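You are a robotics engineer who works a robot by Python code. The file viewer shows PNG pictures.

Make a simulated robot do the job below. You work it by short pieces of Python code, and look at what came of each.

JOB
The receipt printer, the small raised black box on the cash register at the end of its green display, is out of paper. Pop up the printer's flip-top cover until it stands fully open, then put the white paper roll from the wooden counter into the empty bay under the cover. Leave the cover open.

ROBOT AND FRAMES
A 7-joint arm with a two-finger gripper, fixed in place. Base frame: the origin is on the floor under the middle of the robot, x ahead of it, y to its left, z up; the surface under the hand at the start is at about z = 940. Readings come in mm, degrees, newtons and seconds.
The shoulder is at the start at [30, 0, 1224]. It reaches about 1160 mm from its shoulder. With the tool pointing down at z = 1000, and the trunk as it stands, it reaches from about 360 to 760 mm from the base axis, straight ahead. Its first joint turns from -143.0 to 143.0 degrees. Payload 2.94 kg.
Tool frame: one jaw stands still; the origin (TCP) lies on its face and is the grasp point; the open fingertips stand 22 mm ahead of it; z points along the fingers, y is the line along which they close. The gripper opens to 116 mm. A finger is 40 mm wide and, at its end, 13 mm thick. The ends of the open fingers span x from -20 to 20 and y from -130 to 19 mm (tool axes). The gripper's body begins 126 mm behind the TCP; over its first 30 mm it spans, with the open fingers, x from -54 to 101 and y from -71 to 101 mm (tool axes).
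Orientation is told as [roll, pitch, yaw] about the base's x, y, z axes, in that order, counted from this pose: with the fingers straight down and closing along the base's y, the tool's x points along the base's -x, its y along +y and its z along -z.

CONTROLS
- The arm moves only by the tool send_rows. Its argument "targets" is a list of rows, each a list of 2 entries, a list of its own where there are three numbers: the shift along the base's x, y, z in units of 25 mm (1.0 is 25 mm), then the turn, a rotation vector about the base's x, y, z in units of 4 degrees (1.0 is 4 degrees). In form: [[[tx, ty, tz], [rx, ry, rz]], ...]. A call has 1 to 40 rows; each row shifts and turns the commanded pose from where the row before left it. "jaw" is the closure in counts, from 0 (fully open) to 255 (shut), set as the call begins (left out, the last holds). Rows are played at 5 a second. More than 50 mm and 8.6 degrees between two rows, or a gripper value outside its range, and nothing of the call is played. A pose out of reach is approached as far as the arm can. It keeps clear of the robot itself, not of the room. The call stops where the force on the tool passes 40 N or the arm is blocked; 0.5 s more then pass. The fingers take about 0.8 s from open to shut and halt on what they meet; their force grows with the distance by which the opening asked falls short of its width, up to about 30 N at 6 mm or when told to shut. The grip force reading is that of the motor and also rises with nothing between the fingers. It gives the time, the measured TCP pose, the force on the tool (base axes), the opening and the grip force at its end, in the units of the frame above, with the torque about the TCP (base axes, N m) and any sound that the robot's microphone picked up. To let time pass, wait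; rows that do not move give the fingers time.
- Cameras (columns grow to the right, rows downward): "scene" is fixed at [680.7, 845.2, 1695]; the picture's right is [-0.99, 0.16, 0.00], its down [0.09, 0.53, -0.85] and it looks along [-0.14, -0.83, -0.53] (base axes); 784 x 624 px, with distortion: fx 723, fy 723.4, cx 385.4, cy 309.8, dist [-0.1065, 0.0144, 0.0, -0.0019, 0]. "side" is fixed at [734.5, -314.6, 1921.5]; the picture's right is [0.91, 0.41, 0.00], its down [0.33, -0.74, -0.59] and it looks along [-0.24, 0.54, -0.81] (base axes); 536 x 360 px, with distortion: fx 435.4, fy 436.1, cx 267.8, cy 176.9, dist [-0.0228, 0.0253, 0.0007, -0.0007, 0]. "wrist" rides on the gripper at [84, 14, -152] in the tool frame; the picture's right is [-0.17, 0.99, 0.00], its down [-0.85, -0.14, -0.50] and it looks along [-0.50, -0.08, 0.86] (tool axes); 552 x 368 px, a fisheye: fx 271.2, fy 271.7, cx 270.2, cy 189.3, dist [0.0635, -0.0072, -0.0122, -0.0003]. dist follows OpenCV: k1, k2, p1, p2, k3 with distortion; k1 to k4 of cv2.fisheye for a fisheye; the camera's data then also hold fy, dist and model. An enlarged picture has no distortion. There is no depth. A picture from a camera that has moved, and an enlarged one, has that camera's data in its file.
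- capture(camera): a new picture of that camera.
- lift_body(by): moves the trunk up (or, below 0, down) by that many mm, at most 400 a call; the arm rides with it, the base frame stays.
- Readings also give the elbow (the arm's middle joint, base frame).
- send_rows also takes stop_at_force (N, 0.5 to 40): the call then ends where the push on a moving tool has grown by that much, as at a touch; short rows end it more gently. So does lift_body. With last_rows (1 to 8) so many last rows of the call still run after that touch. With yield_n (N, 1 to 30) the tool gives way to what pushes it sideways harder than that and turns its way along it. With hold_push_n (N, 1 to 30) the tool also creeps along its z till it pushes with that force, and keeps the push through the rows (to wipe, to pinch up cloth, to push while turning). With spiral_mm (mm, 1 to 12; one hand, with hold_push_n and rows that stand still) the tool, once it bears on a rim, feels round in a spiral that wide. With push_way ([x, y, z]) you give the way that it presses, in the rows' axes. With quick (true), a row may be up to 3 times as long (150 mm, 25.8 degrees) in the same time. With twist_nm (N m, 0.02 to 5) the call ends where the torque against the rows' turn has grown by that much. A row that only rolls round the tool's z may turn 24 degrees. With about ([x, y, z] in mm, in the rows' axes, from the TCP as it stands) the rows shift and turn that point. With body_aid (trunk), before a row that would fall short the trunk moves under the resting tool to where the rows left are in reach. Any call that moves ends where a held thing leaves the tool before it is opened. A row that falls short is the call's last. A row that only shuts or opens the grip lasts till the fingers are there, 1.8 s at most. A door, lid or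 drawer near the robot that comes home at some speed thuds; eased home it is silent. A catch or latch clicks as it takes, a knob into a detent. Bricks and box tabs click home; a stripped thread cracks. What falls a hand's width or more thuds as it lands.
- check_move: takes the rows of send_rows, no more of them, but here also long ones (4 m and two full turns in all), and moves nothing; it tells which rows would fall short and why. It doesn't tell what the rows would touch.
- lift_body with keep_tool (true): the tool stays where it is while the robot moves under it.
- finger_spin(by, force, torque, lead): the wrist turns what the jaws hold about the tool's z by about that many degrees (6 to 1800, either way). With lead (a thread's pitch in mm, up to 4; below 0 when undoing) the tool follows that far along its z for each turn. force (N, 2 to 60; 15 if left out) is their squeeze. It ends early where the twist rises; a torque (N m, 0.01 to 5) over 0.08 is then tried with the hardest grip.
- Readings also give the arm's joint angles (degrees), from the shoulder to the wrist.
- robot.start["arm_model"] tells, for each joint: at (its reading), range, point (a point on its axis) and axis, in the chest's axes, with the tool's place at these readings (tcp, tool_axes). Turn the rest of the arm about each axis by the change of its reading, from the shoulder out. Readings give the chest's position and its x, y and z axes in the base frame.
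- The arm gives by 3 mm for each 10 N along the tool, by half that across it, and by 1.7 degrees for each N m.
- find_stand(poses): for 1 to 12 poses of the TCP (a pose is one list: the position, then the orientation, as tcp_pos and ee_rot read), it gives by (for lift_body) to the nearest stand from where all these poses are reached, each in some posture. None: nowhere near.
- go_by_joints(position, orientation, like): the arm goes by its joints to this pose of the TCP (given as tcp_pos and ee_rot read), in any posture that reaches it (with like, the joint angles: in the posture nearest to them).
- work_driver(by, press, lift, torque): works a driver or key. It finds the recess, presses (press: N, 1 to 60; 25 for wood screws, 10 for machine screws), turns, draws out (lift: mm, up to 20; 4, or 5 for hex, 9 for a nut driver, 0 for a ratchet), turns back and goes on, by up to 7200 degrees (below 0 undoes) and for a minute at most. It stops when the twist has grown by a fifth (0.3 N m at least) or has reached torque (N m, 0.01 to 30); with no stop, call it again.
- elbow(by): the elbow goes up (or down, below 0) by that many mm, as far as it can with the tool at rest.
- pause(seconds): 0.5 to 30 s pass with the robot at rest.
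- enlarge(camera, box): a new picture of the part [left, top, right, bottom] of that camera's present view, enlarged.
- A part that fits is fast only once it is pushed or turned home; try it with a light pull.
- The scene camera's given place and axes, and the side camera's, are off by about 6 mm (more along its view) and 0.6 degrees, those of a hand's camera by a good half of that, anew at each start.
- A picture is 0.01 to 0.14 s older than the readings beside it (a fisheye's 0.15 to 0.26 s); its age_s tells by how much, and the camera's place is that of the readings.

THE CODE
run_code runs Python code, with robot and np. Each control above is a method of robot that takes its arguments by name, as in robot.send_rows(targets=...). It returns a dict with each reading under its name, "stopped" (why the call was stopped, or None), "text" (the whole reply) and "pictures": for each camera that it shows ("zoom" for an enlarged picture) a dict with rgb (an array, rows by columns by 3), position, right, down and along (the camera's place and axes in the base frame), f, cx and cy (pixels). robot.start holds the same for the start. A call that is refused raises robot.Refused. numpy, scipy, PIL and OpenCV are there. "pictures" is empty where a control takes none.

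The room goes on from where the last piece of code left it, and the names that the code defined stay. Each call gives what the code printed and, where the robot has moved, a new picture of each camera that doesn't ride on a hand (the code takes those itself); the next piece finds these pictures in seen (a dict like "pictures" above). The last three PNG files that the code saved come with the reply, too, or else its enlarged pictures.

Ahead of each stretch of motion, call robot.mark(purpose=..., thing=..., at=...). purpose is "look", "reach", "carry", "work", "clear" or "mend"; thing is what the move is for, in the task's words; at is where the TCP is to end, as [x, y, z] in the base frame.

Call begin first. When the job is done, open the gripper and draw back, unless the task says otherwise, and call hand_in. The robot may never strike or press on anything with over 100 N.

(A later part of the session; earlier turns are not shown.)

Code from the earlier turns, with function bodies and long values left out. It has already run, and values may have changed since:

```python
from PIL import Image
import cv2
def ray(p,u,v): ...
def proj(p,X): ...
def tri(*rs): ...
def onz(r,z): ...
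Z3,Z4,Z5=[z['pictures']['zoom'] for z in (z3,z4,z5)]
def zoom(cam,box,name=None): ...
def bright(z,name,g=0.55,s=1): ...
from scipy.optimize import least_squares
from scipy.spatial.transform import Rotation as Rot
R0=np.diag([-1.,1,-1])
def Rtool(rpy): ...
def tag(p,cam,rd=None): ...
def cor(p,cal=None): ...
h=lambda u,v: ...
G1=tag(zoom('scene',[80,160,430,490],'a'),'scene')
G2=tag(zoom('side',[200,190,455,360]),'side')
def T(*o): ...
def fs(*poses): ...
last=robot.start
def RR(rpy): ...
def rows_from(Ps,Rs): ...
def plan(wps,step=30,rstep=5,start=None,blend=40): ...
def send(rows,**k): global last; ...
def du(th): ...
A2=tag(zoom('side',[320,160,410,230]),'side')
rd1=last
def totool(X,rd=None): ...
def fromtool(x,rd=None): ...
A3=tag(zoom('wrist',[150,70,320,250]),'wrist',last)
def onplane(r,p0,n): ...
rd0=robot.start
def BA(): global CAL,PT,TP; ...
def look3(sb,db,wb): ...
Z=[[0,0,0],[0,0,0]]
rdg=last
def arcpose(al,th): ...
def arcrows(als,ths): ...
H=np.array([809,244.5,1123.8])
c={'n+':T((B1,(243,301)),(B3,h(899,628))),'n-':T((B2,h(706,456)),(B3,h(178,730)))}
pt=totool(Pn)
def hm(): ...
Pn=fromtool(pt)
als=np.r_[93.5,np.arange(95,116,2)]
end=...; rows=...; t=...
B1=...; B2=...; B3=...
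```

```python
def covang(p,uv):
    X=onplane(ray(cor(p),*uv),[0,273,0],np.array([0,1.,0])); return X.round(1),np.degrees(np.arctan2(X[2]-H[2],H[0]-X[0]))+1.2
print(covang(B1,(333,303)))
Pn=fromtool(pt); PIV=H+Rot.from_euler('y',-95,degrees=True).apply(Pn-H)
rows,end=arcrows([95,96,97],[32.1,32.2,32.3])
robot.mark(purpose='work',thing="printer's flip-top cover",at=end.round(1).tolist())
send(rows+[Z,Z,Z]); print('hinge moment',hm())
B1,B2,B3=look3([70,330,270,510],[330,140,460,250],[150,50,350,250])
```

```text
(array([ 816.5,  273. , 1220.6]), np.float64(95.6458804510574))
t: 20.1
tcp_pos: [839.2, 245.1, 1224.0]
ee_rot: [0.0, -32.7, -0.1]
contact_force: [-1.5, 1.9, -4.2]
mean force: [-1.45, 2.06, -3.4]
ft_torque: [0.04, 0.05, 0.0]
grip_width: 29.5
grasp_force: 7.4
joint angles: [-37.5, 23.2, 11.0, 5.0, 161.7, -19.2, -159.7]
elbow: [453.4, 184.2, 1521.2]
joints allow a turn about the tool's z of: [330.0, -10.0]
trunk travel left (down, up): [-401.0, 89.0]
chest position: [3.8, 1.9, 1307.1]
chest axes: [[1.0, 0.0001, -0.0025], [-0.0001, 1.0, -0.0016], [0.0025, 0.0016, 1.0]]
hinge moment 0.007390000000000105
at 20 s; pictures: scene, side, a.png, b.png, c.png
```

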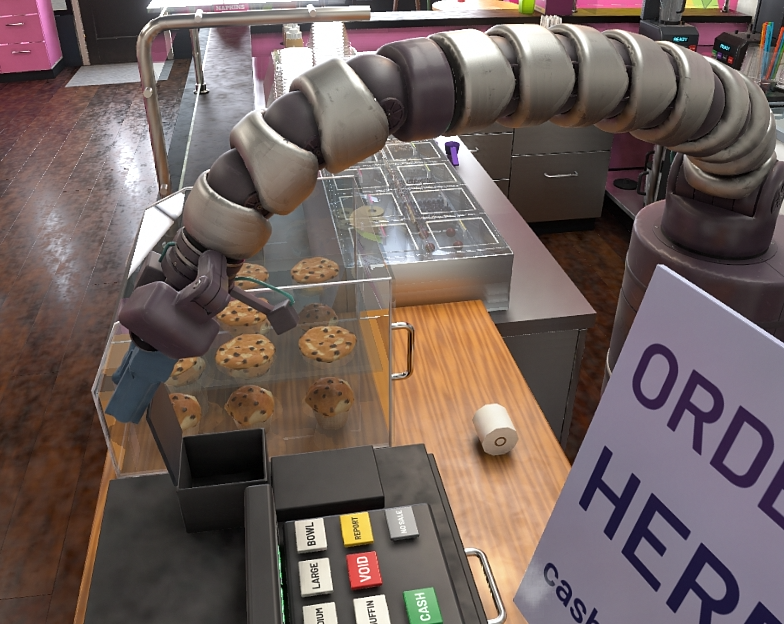

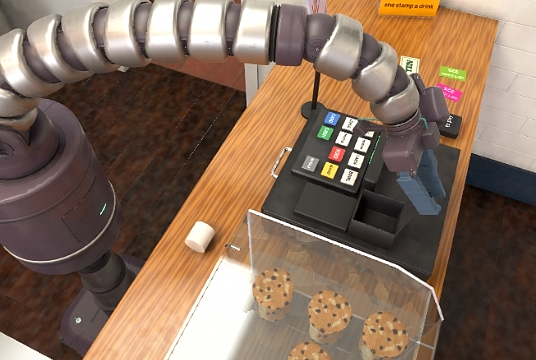

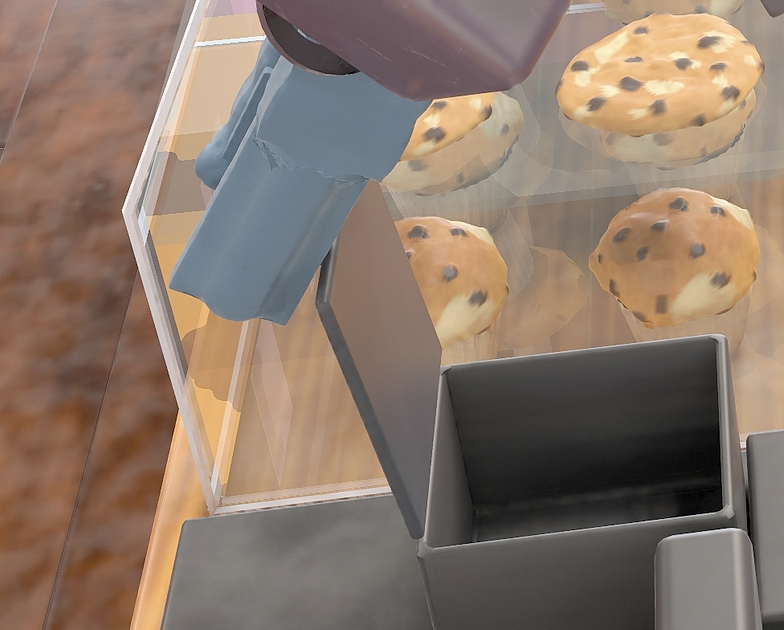

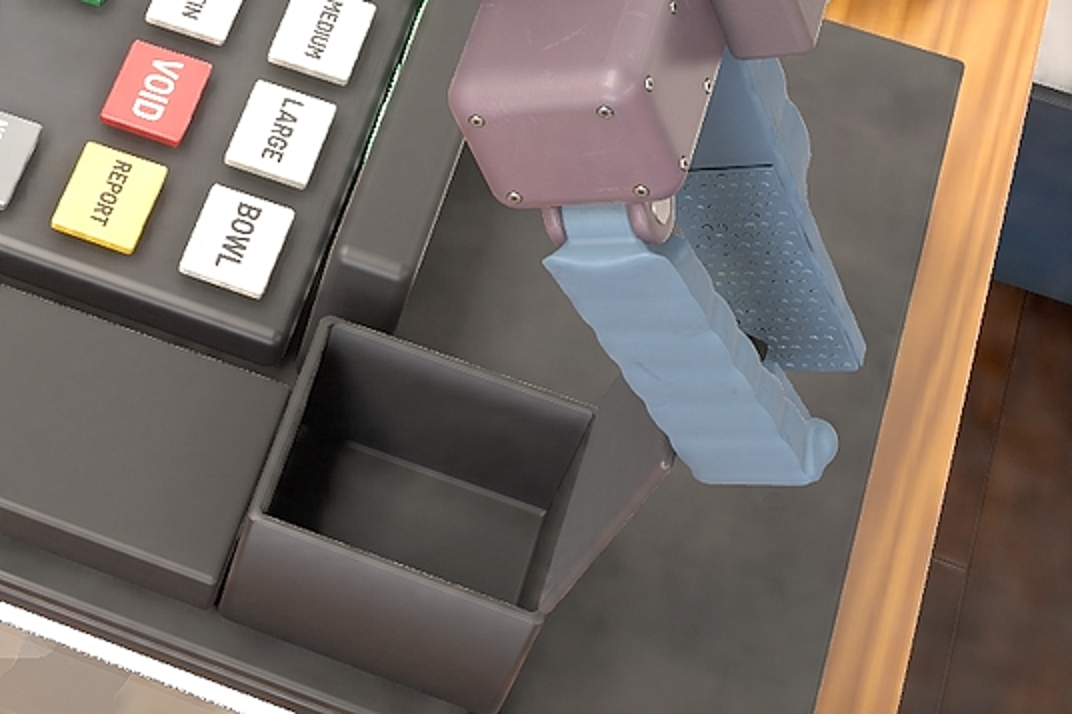

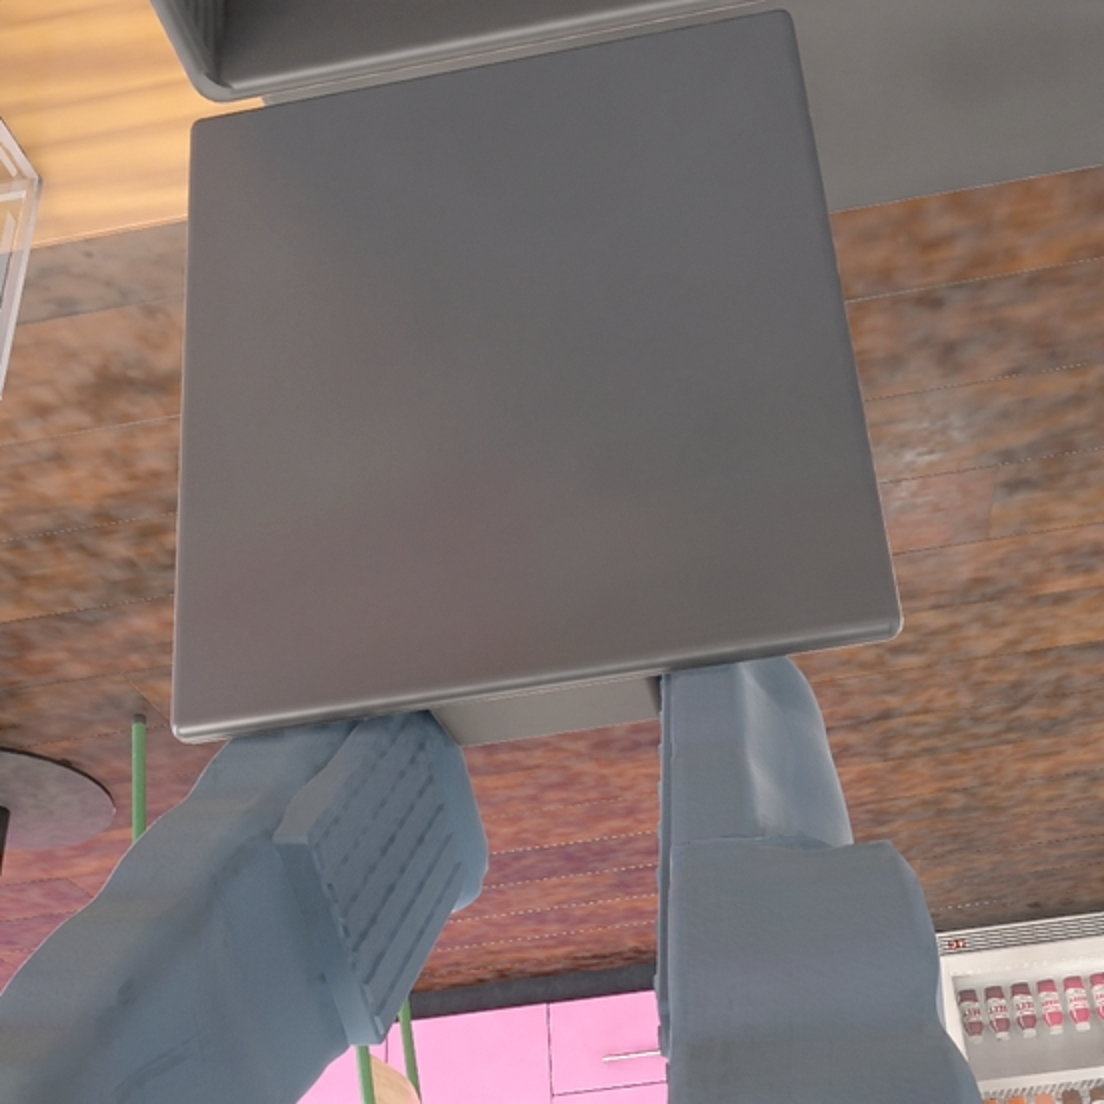

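```python
Pn=fromtool(pt); PIV=H+Rot.from_euler('y',-97,degrees=True).apply(Pn-H)
als=np.r_[97,np.arange(98,113,2)]
for the in (35,36,37,38):
    rows,end=arcrows(als,np.interp(als,[97,112],[32.7,the]))
    t=robot.check_move(targets=rows)['text']; print(the,t,end)
    if t.startswith('every'): break
robot.mark(purpose='work',thing="printer's flip-top cover",at=end.round(1).tolist())
send(rows+[Z,Z],stop_at_force=12); print('hinge moment',hm())
B1,B2,B3=look3([70,330,270,510],[330,140,460,250],[150,50,350,250])
```

```text
35 every row is in reach [ 863.27911441  245.13369922 1218.70499461]
t: 21.7
tcp_pos: [849.4, 244.5, 1226.0]
ee_rot: [0.3, -33.5, -0.3]
contact_force: [-0.6, 2.0, -2.9]
ft_torque: [0.06, -0.01, 0.07]
grip_width: 29.5
grasp_force: 7.2
joint angles: [-36.4, 23.8, 10.4, 4.3, 162.9, -19.4, -160.0]
elbow: [457.9, 184.1, 1513.0]
joints allow a turn about the tool's z of: [330.0, -20.0]
trunk travel left (down, up): [-402.0, 88.0]
chest position: [2.7, 1.7, 1307.8]
chest axes: [[1.0, -0.0002, -0.0025], [0.0002, 1.0, -0.0017], [0.0025, 0.0017, 1.0]]
stopped in row 5: the force on the tool changed by as much as was asked; the commanded pose now lies on the row's line, as far along as the tool got
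hinge moment 0.04583999999999991
at 22 s; pictures: scene, side, a.png, b.png, c.png
```

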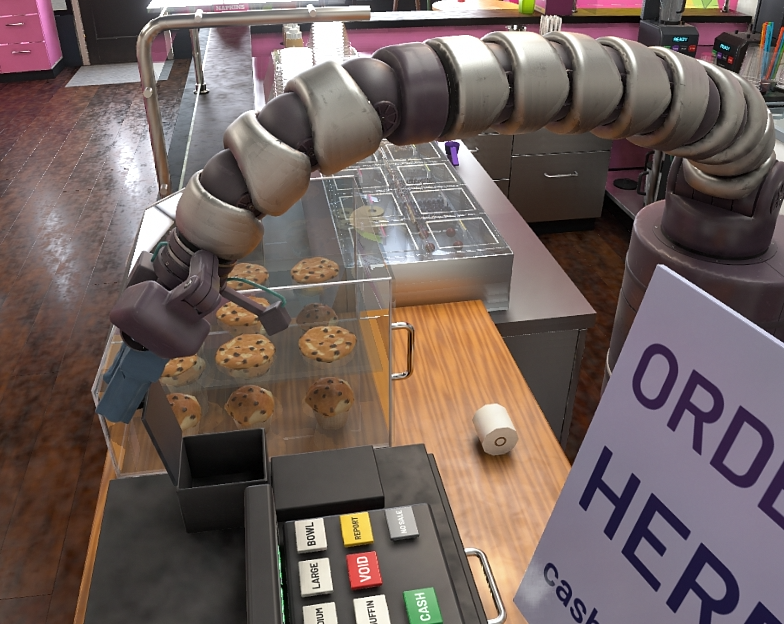

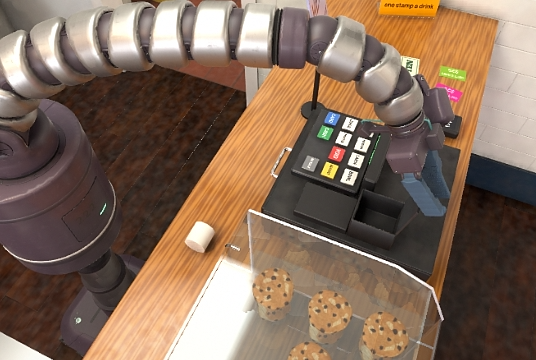

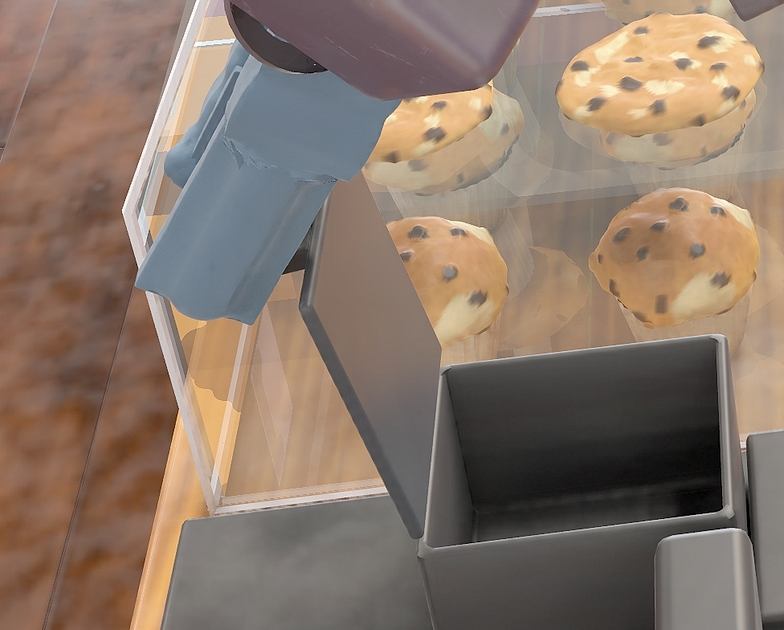

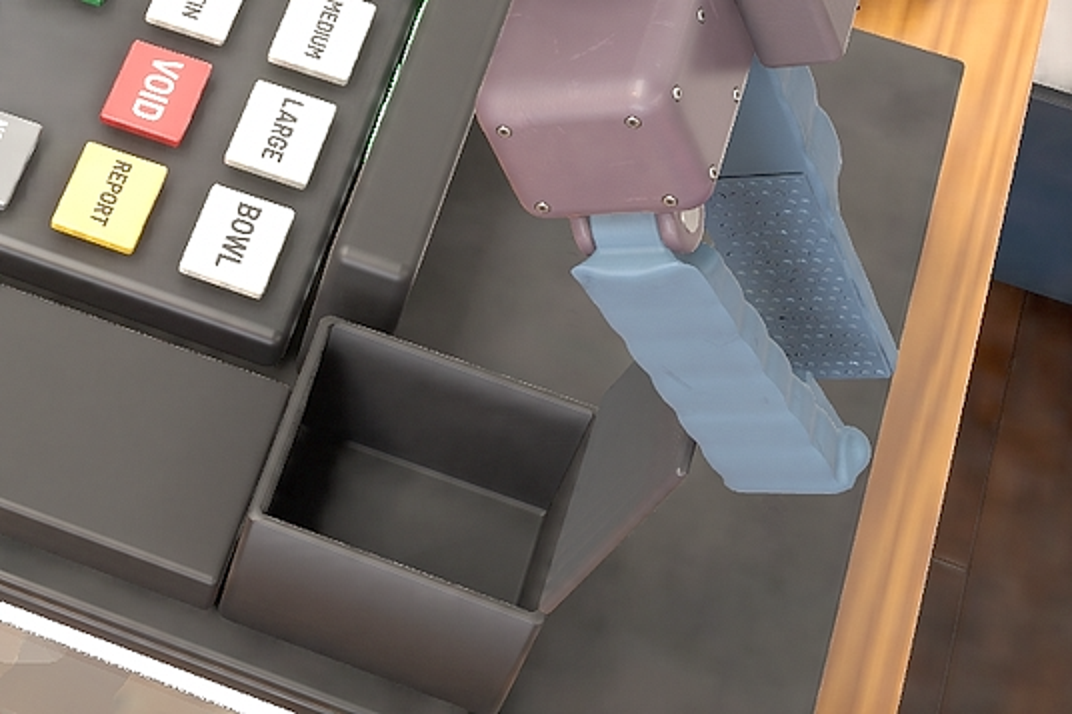

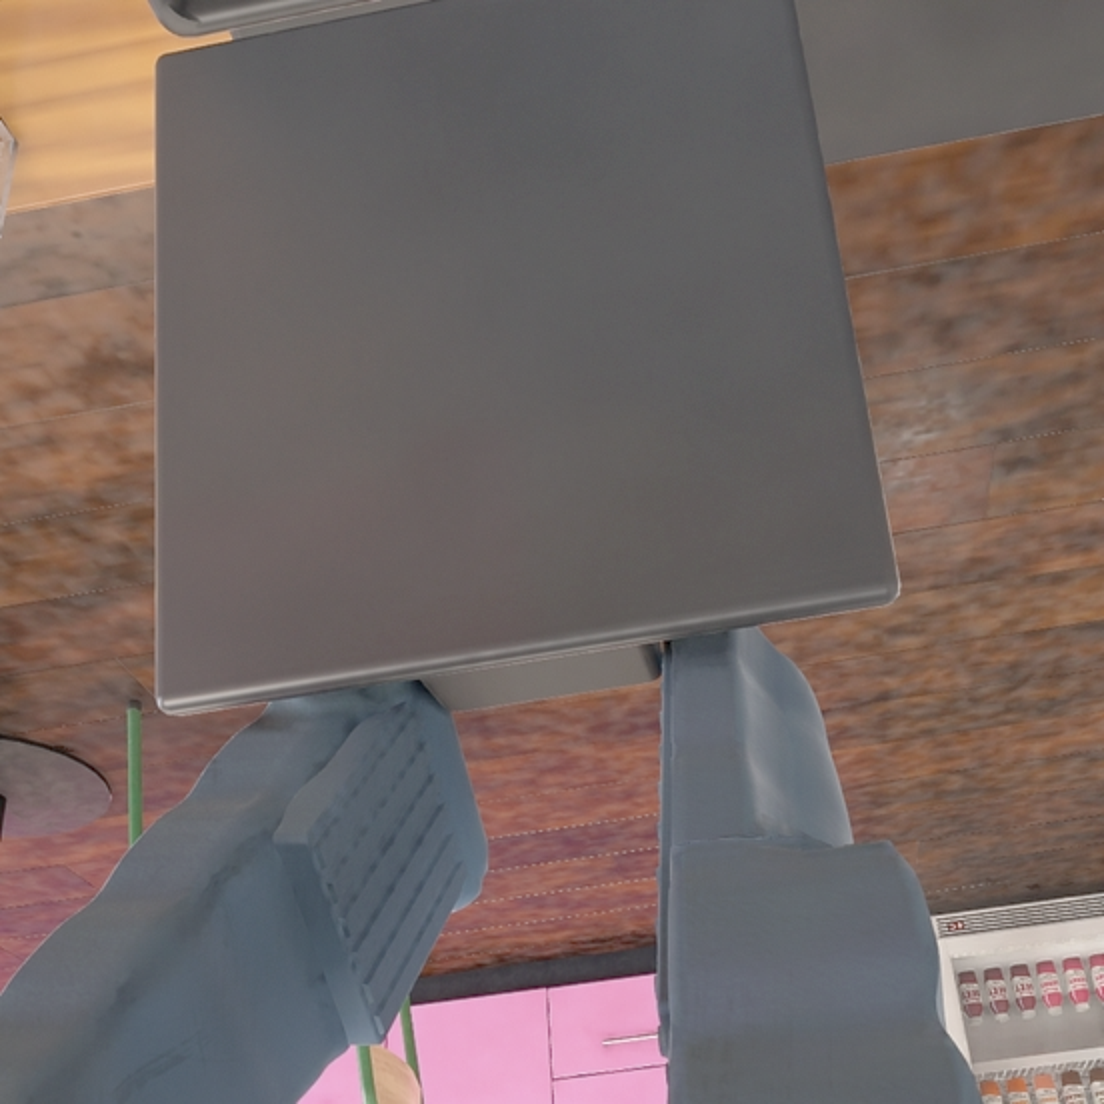

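```python
print(covang(B1,(305,308)))
Bopen=B1
def tplane(p,uv,rd,x):
    R=Rtool(rd['ee_rot']); return totool(onplane(ray(cor(p),*uv),fromtool([x,0,0],rd),R[:,0]),rd)
print('fixed ridge')
for uv in ((848,520),(870,552),(895,580),(920,610),(940,655),(955,700),(975,780)): print(uv,tplane(A3,h(*uv),rd1,0),tplane(A3,h(*uv),rd1,8),tplane(A3,h(*uv),rd1,17))
print('moving outer')
for uv in ((300,608),(265,600),(225,615),(180,640),(150,665),(130,700),(85,740),(60,785),(0,830)): print(uv,tplane(A3,h(*uv),rd1,17))
print('moving outer from side')
for uv in ((503,372),(490,402),(462,418),(438,412),(400,365),(350,305),(280,230),(190,140)): print(uv,tplane(A2,h(*uv),rd1,-17))
for uv in ((335,443),(312,432),(255,372),(205,320),(135,245),(65,165)): print(uv,tplane(A2,h(*uv),rd1,17))
print('pad', [tplane(A3,h(*uv),rd1,15) for uv in ((310,675),(212,818))])
v=[T((Z3,a),(Z4,b))[0] for a,b in (((361,300),(300,92)),((450,290),(260,75)),((516,321),(229,76)),((283,350),(334,119)),((276,115),(233,213)),((362,105),(190,194)),((428,137),(159,192)),((204,163),(269,239)))]
print(np.array(v),np.mean(v,0))
print('core',onplane(ray(cor(Z3),393,403),[0,108,0],np.array([0,1.,0])),'bottom',onplane(ray(cor(Z3),382,507),[0,108,0],np.array([0,1.,0])))
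print('register front corner',T((G1,(714,537)),(G2,h(260,75))), 'case handle',T((G1,(690,318)),(G2,h(116,233))))
```

```text
(array([ 824.5,  273. , 1219.9]), np.float64(100.37226896599923))
fixed ridge
(848, 520) [-0.   8.7 58.9] [ 8.   9.  39.1] [17.   9.4 16.7]
(870, 552) [ 0.  11.3 45.9] [ 8.  11.4 27.3] [17.  11.5  6.3]
(895, 580) [ 0.  14.1 35.2] [ 8.  14.  17.6] [17.  13.8 -2.2]
(920, 610) [ 0.  16.7 24.9] [ 8.  16.3  8.3] [ 17.   15.8 -10.4]
(940, 655) [-0.  18.  11.7] [ 8.  17.5 -3.6] [ 17.   16.9 -20.9]
(955, 700) [-0.  18.7  0.2] [  8.   18.1 -14.1] [ 17.   17.4 -30.2]
(975, 780) [ -0.   19.  -17.3] [  8.   18.4 -29.9] [ 17.   17.7 -44.1]
moving outer
(300, 608) [ 17.  -57.9  15.7]
(265, 600) [ 17.  -63.7  20. ]
(225, 615) [ 17.  -67.9  17.2]
(180, 640) [ 17.  -71.7  11.5]
(150, 665) [ 17.  -73.1   5.4]
(130, 700) [ 17.  -72.1  -3.4]
(85, 740) [ 17.  -73.9 -11.8]
(60, 785) [ 17.  -72.6 -21.2]
(0, 830) [ 17.  -75.5 -28.7]
moving outer from side
(503, 372) [-17.  -55.9  15.7]
(490, 402) [-17.  -64.   15.3]
(462, 418) [-17.  -72.4   9.8]
(438, 412) [-17.  -76.    3.4]
(400, 365) [-17.  -75.   -9.9]
(350, 305) [-17.  -74.  -27.1]
(280, 230) [-17.  -74.2 -49.9]
(190, 140) [-17.  -75.6 -77.9]
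(335, 443) [ 17.  -70.7  11.9]
(312, 432) [ 17.  -73.2   5.3]
(255, 372) [ 17.  -73.3 -14.1]
(205, 320) [ 17.  -73.5 -30.8]
(135, 245) [ 17.  -73.4 -53.9]
(65, 165) [ 17.  -72.4 -77. ]
pad [array([ 15. , -53. ,   0.4]), array([ 15. , -54.7, -28.8])]
[[388.1 108.  996.2]
 [371.  108.4 996.3]
 [356.7 107.8 986.1]
 [401.9 107.6 985.8]
 [388.9  53.8 995.5]
 [371.2  54.  995.9]
 [356.7  54.  985.9]
 [402.5  53.8 985.5]] [379.625  80.925 990.9  ]
core [379.43194912 108.         969.27645274] bottom [379.28318996 108.         942.72051416]
register front corner (array([ 507.9,  174.8, 1048.1]), [3.0, 3.0]) case handle (array([ 497.9,   20.6, 1126.3]), [0.8, 0.8])
at 22 s; pictures: none, as the robot has not moved
```

```python
def longrows(wps):
    P=[np.array(last['tcp_pos'])]+[np.array(w[0],float) for w in wps]
    Rs=[RR(last['ee_rot'])]+[RR(w[1]) for w in wps]
    return rows_from(P,Rs)
for th in (8,10,15,20):
    wps=[([845,249,1275],[0,-38,0]),([700,240,1290],[0,-38,0]),([400,150,1200],[0,-th,0]),([380,115,1060],[0,-th,0]),([380,110,997],[0,-th,0]),([400,170,1150],[0,-th,0]),([600,253,1210],[0,-th,0]),([755,253,1200],[0,-th,0]),([755,253,1137],[0,-th,0])]
    print(th,robot.check_move(targets=longrows(wps))['text'])
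for th in (4,6,8,10,12,15): print(th,fs([752,253,1137,0,-th,0]),fs([752,253,1190,0,-th,0]))
AM=robot.start['arm_model']
def FK(q):
    R=np.eye(3);t=np.zeros(3);pts=[]
    for i in range(7):
        p=np.array(AM['point'][i]);pts.append(R@p+t)
        M=Rot.from_rotvec(np.array(AM['axis'][i])*np.radians(q[i]-AM['at'][i])).as_matrix()
        t=R@(p-M@p)+t;R=R@M
    C=np.array(last['chest position'])
    return C+R@np.array(AM['tcp'])+t,R@np.array(AM['tool_axes']).T,np.array(pts)+C
for rd in (rd1,rdg,last):
    X,R,_=FK(rd['joint angles']); print(X.round(),rd['tcp_pos'],Rot.from_matrix(R@R0).as_euler('xyz',degrees=True).round(1))
```

```text
8 would fall short: row 8 (row 8: the arm can't take that pose from this posture; short by 6.0 mm and 0.0 degrees; another posture of the arm reaches the last pose; with body_aid the robot looks for a place from which the rows are in reach)
10 would fall short: row 4, 5, 8, 9 (row 4: joint 4 at its end (1 is at the shoulder); short by 22.0 mm and 0.0 degrees; another posture of the arm reaches the last pose; with body_aid the robot looks for a place from which the rows are in reach)
15 would fall short: row 4, 5, 6, 8, 9 (row 4: joint 4 at its end (1 is at the shoulder); short by 85.0 mm and 0.0 degrees; another posture of the arm reaches the last pose; with body_aid the robot looks for a place from which the rows are in reach)
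20 would fall short: row 4, 5, 6 (row 4: joint 4 at its end (1 is at the shoulder); short by 134.0 mm and 0.0 degrees; another posture of the arm reaches the last pose; with body_aid the robot looks for a place from which the rows are in reach)
4 by: None by: None
6 by: None by: None
8 by: 0.0 by: None
10 by: 0.0 by: 0.0
12 by: 0.0 by: 0.0
15 by: 0.0 by: 0.0
[ 585.  187. 1219.] [693.1, 255.2, 1191.1] [  0.3 -45.2  -0.1]
[ 532.  234. 1190.] [714.7, 245.2, 1147.0] [ -0.4 -69.9  -0.1]
[ 749.  249. 1336.] [849.4, 244.5, 1226.0] [  0.4 -33.7  -0.5]
at 22 s; pictures: scene, side
```

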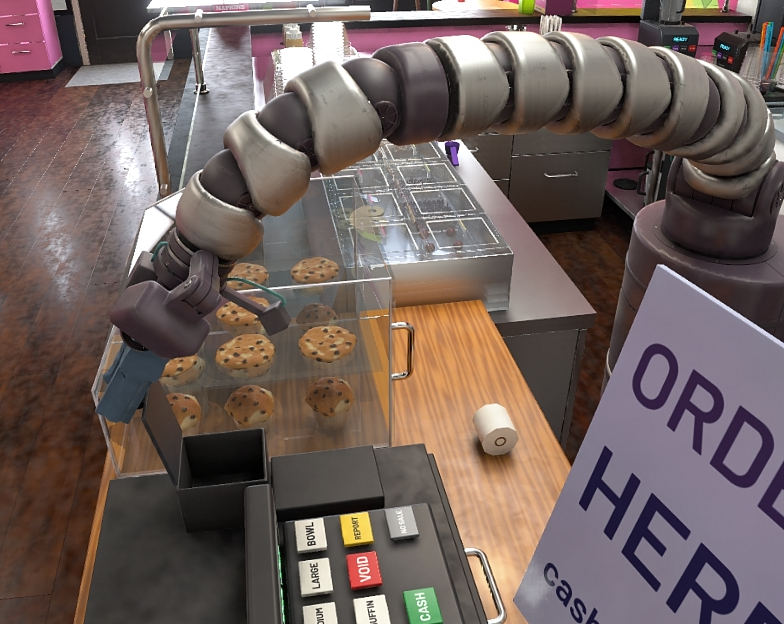

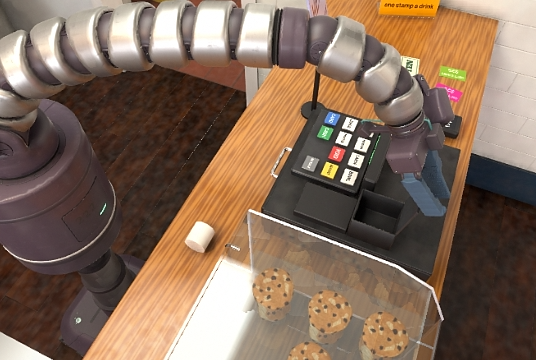

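```python
def tail(start,wps):
    P=[np.array(start[0],float)]+[np.array(w[0],float) for w in wps]
    Rs=[RR(start[1])]+[RR(w[1]) for w in wps]
    return rows_from(P,Rs)
for thp in (0,5):
  for mid in ((700,240,1290,36,430,170,1220,15),(720,240,1290,25,430,170,1220,5),(680,240,1280,45,430,170,1220,20)):
    wps=[([848,249,1280],[0,-37,0]),(mid[:3],[0,-mid[3],0]),(mid[4:7],[0,-mid[7],0]),([382,117,1070],[0,-thp,0]),([382,117,1040],[0,-thp,0])]
    rows=plan(wps,step=36,rstep=5)
    tl=tail(wps[-1],[([382,109,996],[0,-thp,0]),([385,125,1100],[0,-thp,0]),([480,230,1200],[0,-8,0]),([755,253,1195],[0,-12,0]),([755,253,1137],[0,-10,0])])
    print(thp,mid,len(rows),robot.check_move(targets=rows+tl)['text'])
```

```text
0 (700, 240, 1290, 36, 430, 170, 1220, 15) 22 would fall short: row 26, 27 (row 26: joint 5 at its end (1 is at the shoulder); short by 36.0 mm and 0.0 degrees; another posture of the arm reaches the last pose; with body_aid the robot looks for a place from which the rows are in reach)
0 (720, 240, 1290, 25, 430, 170, 1220, 5) 22 would fall short: row 26, 27 (row 26: joint 5 at its end (1 is at the shoulder); short by 36.0 mm and 0.0 degrees; another posture of the arm reaches the last pose; with body_aid the robot looks for a place from which the rows are in reach)
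0 (680, 240, 1280, 45, 430, 170, 1220, 20) 22 would fall short: row 26, 27 (row 26: joint 5 at its end (1 is at the shoulder); short by 36.0 mm and 0.0 degrees; another posture of the arm reaches the last pose; with body_aid the robot looks for a place from which the rows are in reach)
5 (700, 240, 1290, 36, 430, 170, 1220, 15) 22 would fall short: row 26, 27 (row 26: joint 5 at its end (1 is at the shoulder); short by 36.0 mm and 0.0 degrees; another posture of the arm reaches the last pose; with body_aid the robot looks for a place from which the rows are in reach)
5 (720, 240, 1290, 25, 430, 170, 1220, 5) 22 would fall short: row 26, 27 (row 26: joint 5 at its end (1 is at the shoulder); short by 37.0 mm and 0.0 degrees; another posture of the arm reaches the last pose; with body_aid the robot looks for a place from which the rows are in reach)
5 (680, 240, 1280, 45, 430, 170, 1220, 20) 22 would fall short: row 26, 27 (row 26: joint 5 at its end (1 is at the shoulder); short by 36.0 mm and 0.0 degrees; another posture of the arm reaches the last pose; with body_aid the robot looks for a place from which the rows are in reach)
at 22 s; pictures: scene, side
```

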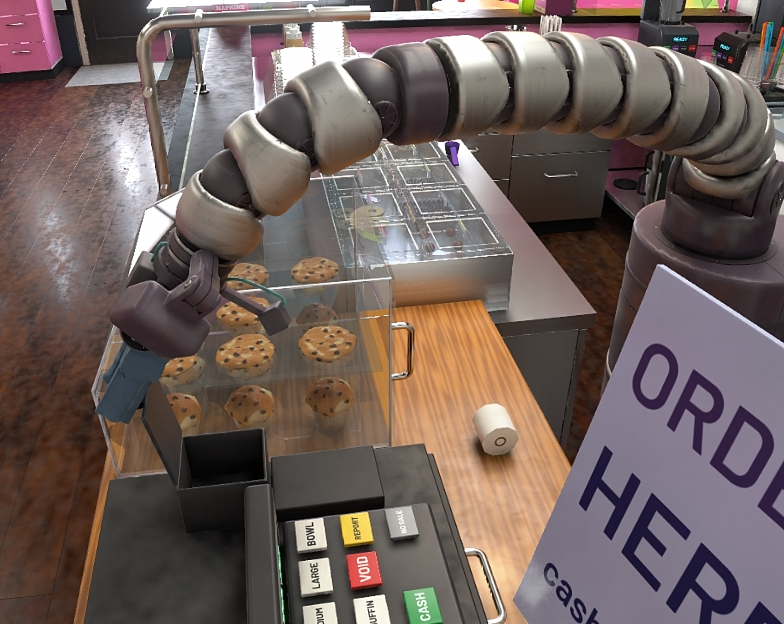

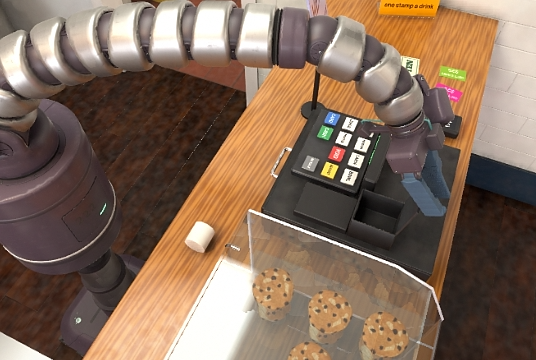

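```python
def FK2(q,L):
    R=Rot.from_euler('z',-q[0],degrees=True).as_matrix();p=np.array([28.1,-0.1,-84.]);pts=[p.copy()];al=[p.copy()]
    seq=[(L[0],'y',1),(L[1],'y',1),(L[1],'y',1),(L[2],'x',2),(L[3],'x',2),(L[4],'y',3),(L[5],'y',3),(L[5],'y',3),(L[5],'y',3),(L[6],'z',4),(L[7],'y',5),(L[8],'y',5),(L[8],'y',5),(L[9],'z',6)]
    for i,(l,ax,j) in enumerate(seq):
        p=p+R[:,2]*l;al.append(p.copy());R=R@Rot.from_euler(ax,q[j],degrees=True).as_matrix()
        if i in (2,4,8,9,12,13): pts.append(p.copy())
    return p+R[:,2]*L[10],R,np.array(pts),np.array(al)
rds=[rd0,rd1,rdg,last]
def f(L):
    r=[(FK2(AM['at'],L)[2]-np.array(AM['point'])).ravel()]
    for rd in rds: r.append(FK2(rd['joint angles'],L)[0]+rd['chest position']-rd['tcp_pos'])
    return np.concatenate(r)
s=least_squares(f,np.array([80,70,65,65,65,68,68,60,65,60,203.]));LL=s.x;print(LL.round(1),np.abs(s.fun).max())
C=np.array(last['chest position'])
Roff=FK2(AM['at'],LL)[1].T@np.array(AM['tool_axes']).T;print(Roff.round(2))
lo,hi=np.array(AM['range']).T
def IK(X,e,q0):
    def g(q):
        p,R,_,_=FK2(q,LL); return np.r_[p+C-X,3*Rot.from_matrix(R@Roff@Rtool(e).T).as_rotvec(degrees=True),0.01*(q-q0)]
    s=least_squares(g,np.clip(q0,lo+.1,hi-.1),bounds=(lo,hi)); return s.x,np.abs(s.fun[:6]).max().round(1)
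qa,_=IK(np.array([835,249,1290]),[0,-37,0],np.array(last['joint angles']));print(qa.round(1),_)
for tgt in ([385,150,1130],[400,200,1200],[382,120,1070]):
    qb,_=IK(np.array(tgt),[0,0,0],np.array([-18,10,0,30,0,10,18.]));print(tgt,qb.round(1),_)
    for t in np.linspace(0,1,11):
        p,R,_,al=FK2(qa+(qb-qa)*t,LL);print('  ',(p+C).round(),Rot.from_matrix(R@Roff@R0).as_euler('xyz',degrees=True).round(),(al[-1]+C).round())
for X,e in (([380,109,996],[0,0,0]),([380,109,996],[0,-10,0]),([755,253,1195],[0,-12,0]),([755,253,1137],[0,-10,0])):
    q,er=IK(np.array(X),e,np.array([-18,10,0,30,0,10,18.]));print(X,q.round(1),er)
```

```text
[ 83.5  68.7  65.5  71.3  69.9  67.7  67.6  62.3  68.   60.2 205.6] 1.9650997552738545
[[ 1.  0. -0.]
 [-0.  1.  0.]
 [ 0. -0.  1.]]
[ -37.    20.4    9.8    7.   156.3  -18.2 -155.6] 0.0
[385, 150, 1130] [-22.5   7.6  -0.6  32.2   2.4   9.5  20.9] 0.0
   [ 835.  249. 1290.] [  0. -37.   0.] [ 711.  249. 1454.]
   [ 853.  214. 1314.] [ -2. -45.  -6.] [ 709.  236. 1459.]
   [ 865.  205. 1342.] [  0. -53. -10.] [ 702.  232. 1465.]
   [ 866.  222. 1364.] [  6. -59. -12.] [ 690.  237. 1468.]
   [ 851.  256. 1369.] [ 15. -61. -14.] [ 670.  247. 1464.]
   [ 816.  296. 1352.] [ 21. -59. -12.] [ 640.  257. 1452.]
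   [ 757.  327. 1313.] [ 24. -51.  -7.] [ 602.  262. 1431.]
   [ 677.  333. 1259.] [ 23. -40.  -2.] [ 554.  256. 1404.]
   [ 583.  306. 1202.] [ 19. -26.   2.] [ 500.  235. 1376.]
   [ 482.  243. 1154.] [ 12. -12.   3.] [ 442.  199. 1351.]
   [ 385.  150. 1130.] [0. 0. 0.] [ 385.  150. 1336.]
[400, 200, 1200] [-27.    6.5  -2.1  28.6   5.5  15.4  24.6] 0.0
   [ 835.  249. 1290.] [  0. -37.   0.] [ 711.  249. 1454.]
   [ 861.  230. 1337.] [  1. -48.  -7.] [ 710.  245. 1475.]
   [ 877.  241. 1388.] [  9. -58. -14.] [ 703.  252. 1496.]
   [ 876.  278. 1429.] [ 22. -64. -21.] [ 688.  267. 1513.]
   [ 853.  332. 1450.] [ 35. -65. -25.] [ 665.  288. 1522.]
   [ 806.  387. 1442.] [ 41. -61. -20.] [ 632.  307. 1518.]
   [ 738.  426. 1406.] [ 40. -53. -10.] [ 591.  319. 1502.]
   [ 654.  431. 1348.] [ 34. -40.  -0.] [ 544.  316. 1477.]
   [ 564.  395. 1283.] [ 27. -26.   5.] [ 494.  295. 1449.]
   [ 477.  315. 1228.] [ 16. -11.   6.] [ 445.  255. 1423.]
   [ 400.  200. 1200.] [0. 0. 0.] [ 400.  200. 1406.]
[382, 120, 1070] [-18.6  10.   -0.   33.6   0.3   5.2  18.4] 0.0
   [ 835.  249. 1290.] [  0. -37.   0.] [ 711.  249. 1454.]
   [ 847.  201. 1295.] [ -4. -43.  -5.] [ 709.  229. 1445.]
   [ 856.  178. 1307.] [ -5. -50.  -7.] [ 703.  217. 1438.]
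   [ 858.  179. 1314.] [ -4. -56.  -8.] [ 692.  214. 1430.]
   [ 848.  199. 1307.] [  1. -58.  -7.] [ 675.  216. 1416.]
   [ 819.  227. 1282.] [  7. -56.  -6.] [ 648.  220. 1396.]
   [ 768.  251. 1240.] [ 11. -50.  -4.] [ 611.  220. 1370.]
   [ 693.  258. 1187.] [ 13. -40.  -1.] [ 564.  213. 1341.]
   [ 598.  240. 1133.] [ 12. -27.   1.] [ 508.  194. 1312.]
   [ 491.  193. 1091.] [  8. -13.   2.] [ 446.  162. 1289.]
   [ 382.  120. 1070.] [-0.  0.  0.] [ 382.  120. 1276.]
[380, 109, 996] [-17.1  14.    0.   33.8  -0.5   0.9  17.5] 0.0
[380, 109, 996] [-20.3  13.3  -0.9  37.    7.6  -5.7  14.2] 0.7
[755, 253, 1195] [-19.7  24.8  -0.9   1.8  -3.9  29.1  21.4] 0.0
[755, 253, 1137] [-19.8  26.6  -0.7   1.6  -3.3  28.2  21.2] 0.0
at 22 s; pictures: none, as the robot has not moved
```

```python
P0=np.array(last['tcp_pos']);E0=last['ee_rot']
end=[838,250,1292]
rows=[Z,[[0,1.2/25,0],[0,0,0]],[[0,2.3/25,1/25],[0,0,0]]]+plan([([849,250,1262],[0,-37,0]),(end,[0,-38,0])],start=(P0+[0,3.5,1],E0),step=20)
t=robot.check_move(targets=rows)['text'];print(t)
if t.startswith('every'):
    robot.mark(purpose='clear',thing="printer's flip-top cover",at=end)
    send(rows,jaw=90)
    B1=tag(zoom('scene',[70,330,270,510]),'scene');bright(B1,'a',0.7)
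```

```text
every row is in reach
t: 24.9
tcp_pos: [837.7, 249.4, 1293.1]
ee_rot: [-0.6, -38.5, 0.0]
contact_force: [0.0, 0.3, -0.1]
ft_torque: [-0.01, 0.0, 0.02]
grip_width: 75.1
grasp_force: 0.0
joint angles: [-36.7, 20.3, 9.4, 7.3, 154.8, -17.7, -153.9]
elbow: [434.8, 183.0, 1567.6]
joints allow a turn about the tool's z of: [340.0, -20.0]
trunk travel left (down, up): [-402.0, 88.0]
chest position: [2.4, 2.0, 1307.0]
chest axes: [[1.0, 0.0, -0.0023], [0.0, 1.0, -0.0011], [0.0023, 0.0011, 1.0]]
at 25 s; pictures: scene, side, a.png
```

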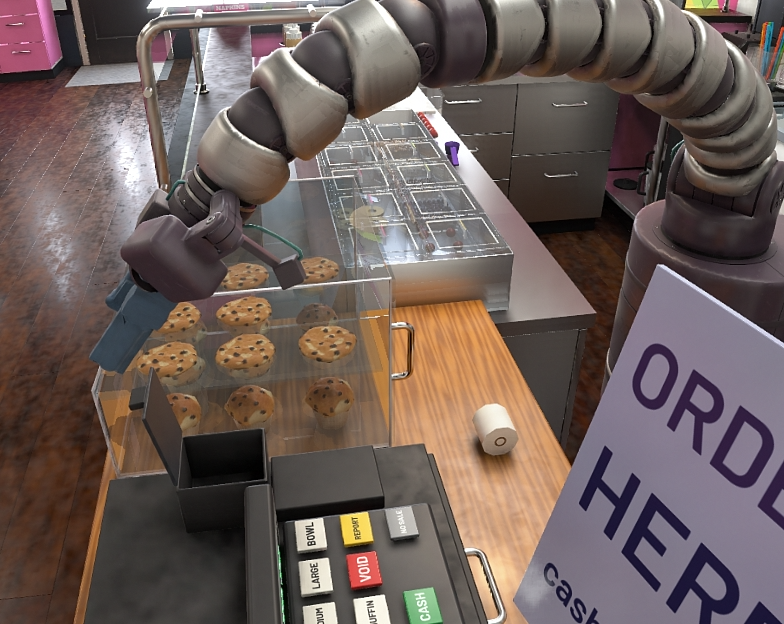

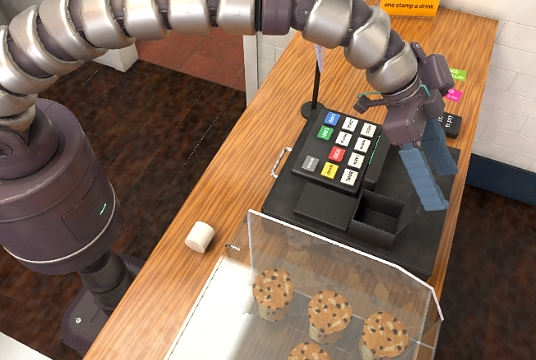

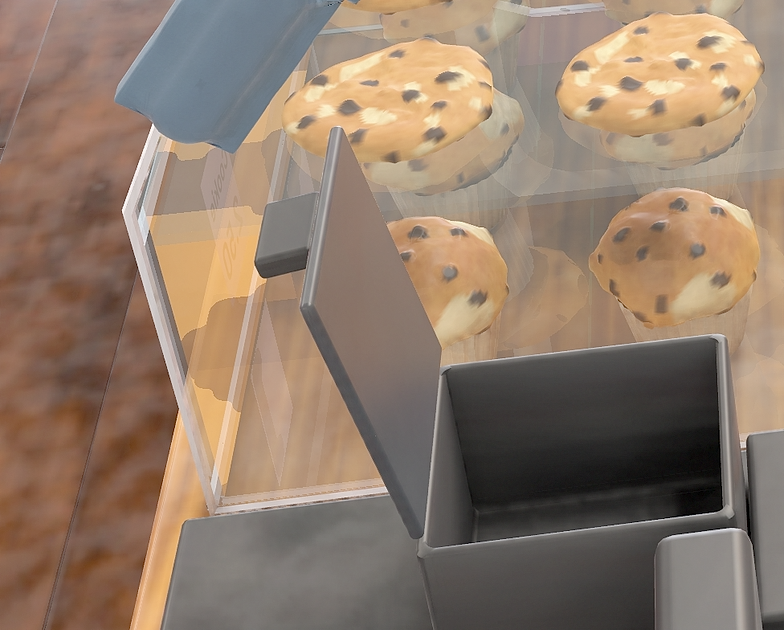

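```python
tgt=[385,145,1130]
qb,_=IK(np.array(tgt),[0,0,0],np.array([-22,8,0,32,0,10,22.]));print(qb.round(1))
robot.mark(purpose='reach',thing="white paper roll",at=tgt)
last=robot.go_by_joints(position=tgt,orientation=[0,0,0],like=qb.round(1).tolist());print(last['text'])
W2=tag(robot.capture(camera='wrist')['pictures']['wrist'],'wrist',last); bright(W2,'a',0.9,2)
c=proj(cor(W2),[380,81,970])[0];print(c)
R3=tag(zoom('wrist',[int(c[0]-50),int(c[1]-50),int(c[0]+50),int(c[1]+50)]),'wrist',last);
im=np.ascontiguousarray(cv2.resize(R3['rgb'],None,fx=2,fy=2,interpolation=cv2.INTER_CUBIC))
for p in proj(cor(R3),np.array(v)): cv2.circle(im,tuple(int(round(a*2+.5)) for a in p),4,(255,0,0),1)
Image.fromarray(im).save('b.png')
```

```text
[-22.    7.5   0.   32.3   0.    9.4  22. ]
t: 30.0
tcp_pos: [385.0, 144.8, 1130.2]
ee_rot: [-0.1, 0.1, -0.2]
contact_force: [0.6, 0.0, 0.6]
ft_torque: [0.0, 0.04, 0.02]
grip_width: 75.1
grasp_force: 0.0
joint angles: [-22.3, 7.5, -0.1, 32.3, 0.3, 9.5, 22.3]
elbow: [296.6, 109.1, 1639.7]
trunk travel left (down, up): [-402.0, 88.0]
chest position: [2.2, 0.9, 1306.4]
chest axes: [[1.0, 0.0, -0.0014], [0.0, 1.0, -0.0006], [0.0014, 0.0006, 1.0]]
[216.94488585 124.33005799]
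at 30 s; pictures: scene, side, a.png, b.png
```

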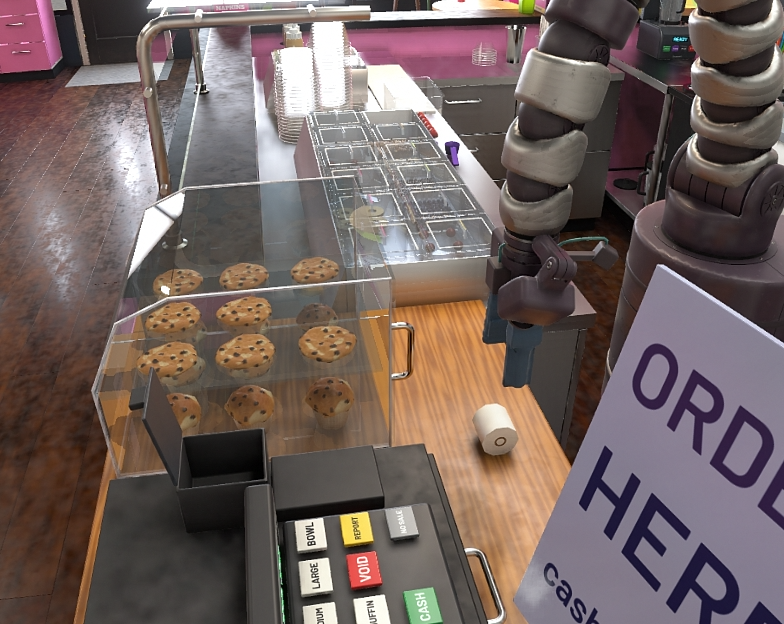

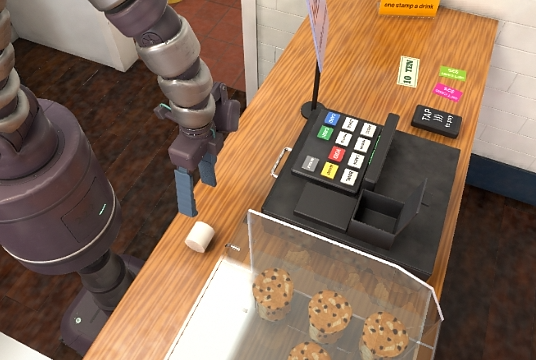

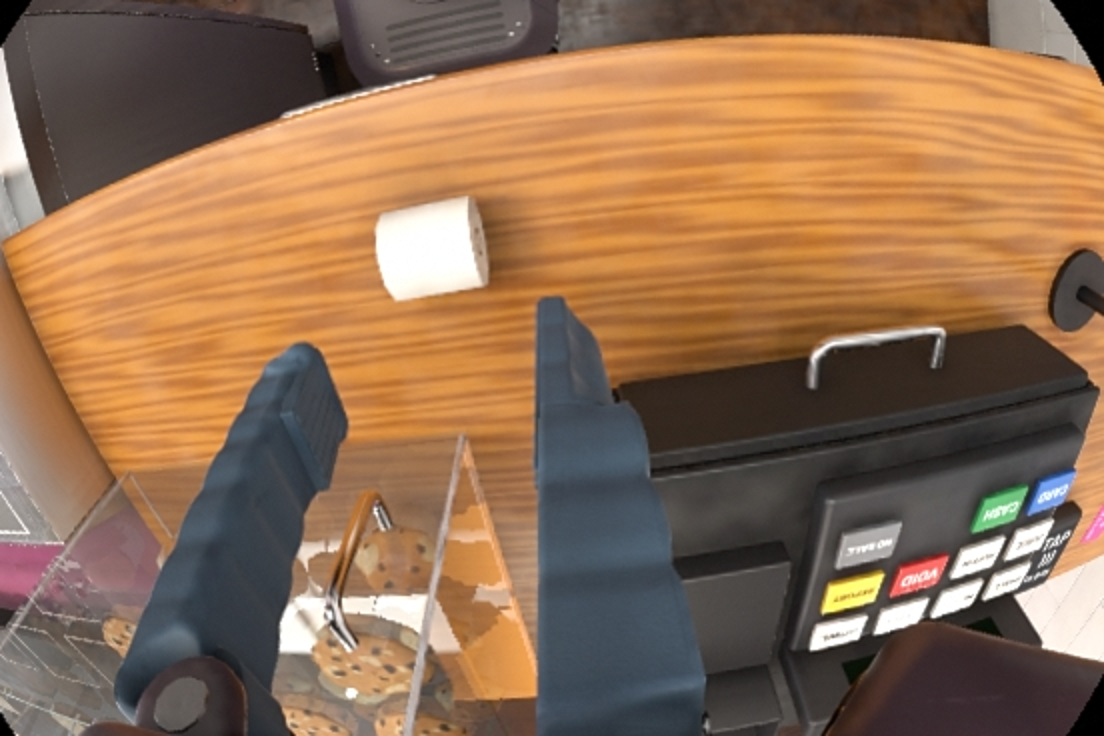

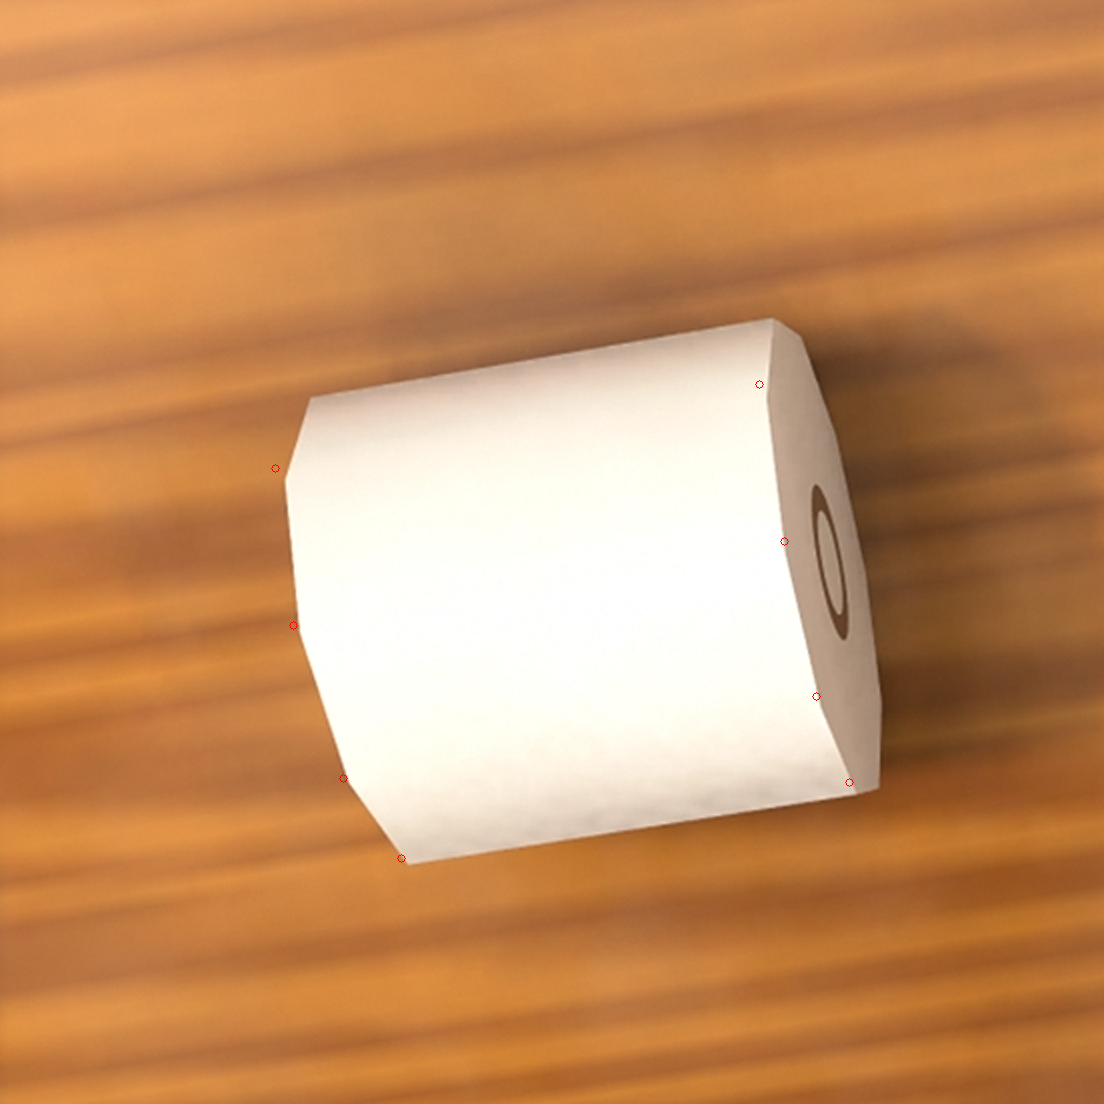

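```python
G=[382,111,995]
rows=plan([([382,116,1035],[0,0,0]),(G,[0,0,0])],step=24,blend=25)
t=robot.check_move(targets=rows+tail((G,[0,0,0]),[([385,125,1100],[0,0,0]),([480,230,1200],[0,-6,0]),([755,253,1195],[0,-12,0]),([755,253,1137],[0,-10,0])]))['text'];print(t)
if t.startswith('every'):
    robot.mark(purpose='reach',thing="white paper roll",at=G)
    send(rows,jaw=100)
    B1,B2,B3=look3([450,370,550,470],[160,190,250,265],[150,60,330,240])
```

```text
every row is in reach
t: 32.0
tcp_pos: [381.8, 108.8, 996.6]
ee_rot: [0.2, 0.3, 0.1]
contact_force: [0.5, -1.4, -0.1]
ft_torque: [0.0, -0.02, -0.03]
grip_width: 70.4
grasp_force: 0.1
joint angles: [-17.1, 13.9, 0.3, 33.7, -3.6, 1.1, 20.4]
elbow: [371.6, 104.3, 1525.3]
joints allow a turn about the tool's z of: [220.0, -260.0]
trunk travel left (down, up): [-402.0, 88.0]
chest position: [2.6, 0.8, 1306.4]
chest axes: [[1.0, 0.0, -0.0017], [0.0, 1.0, -0.0005], [0.0017, 0.0005, 1.0]]
at 32 s; pictures: scene, side, a.png, b.png, c.png
```

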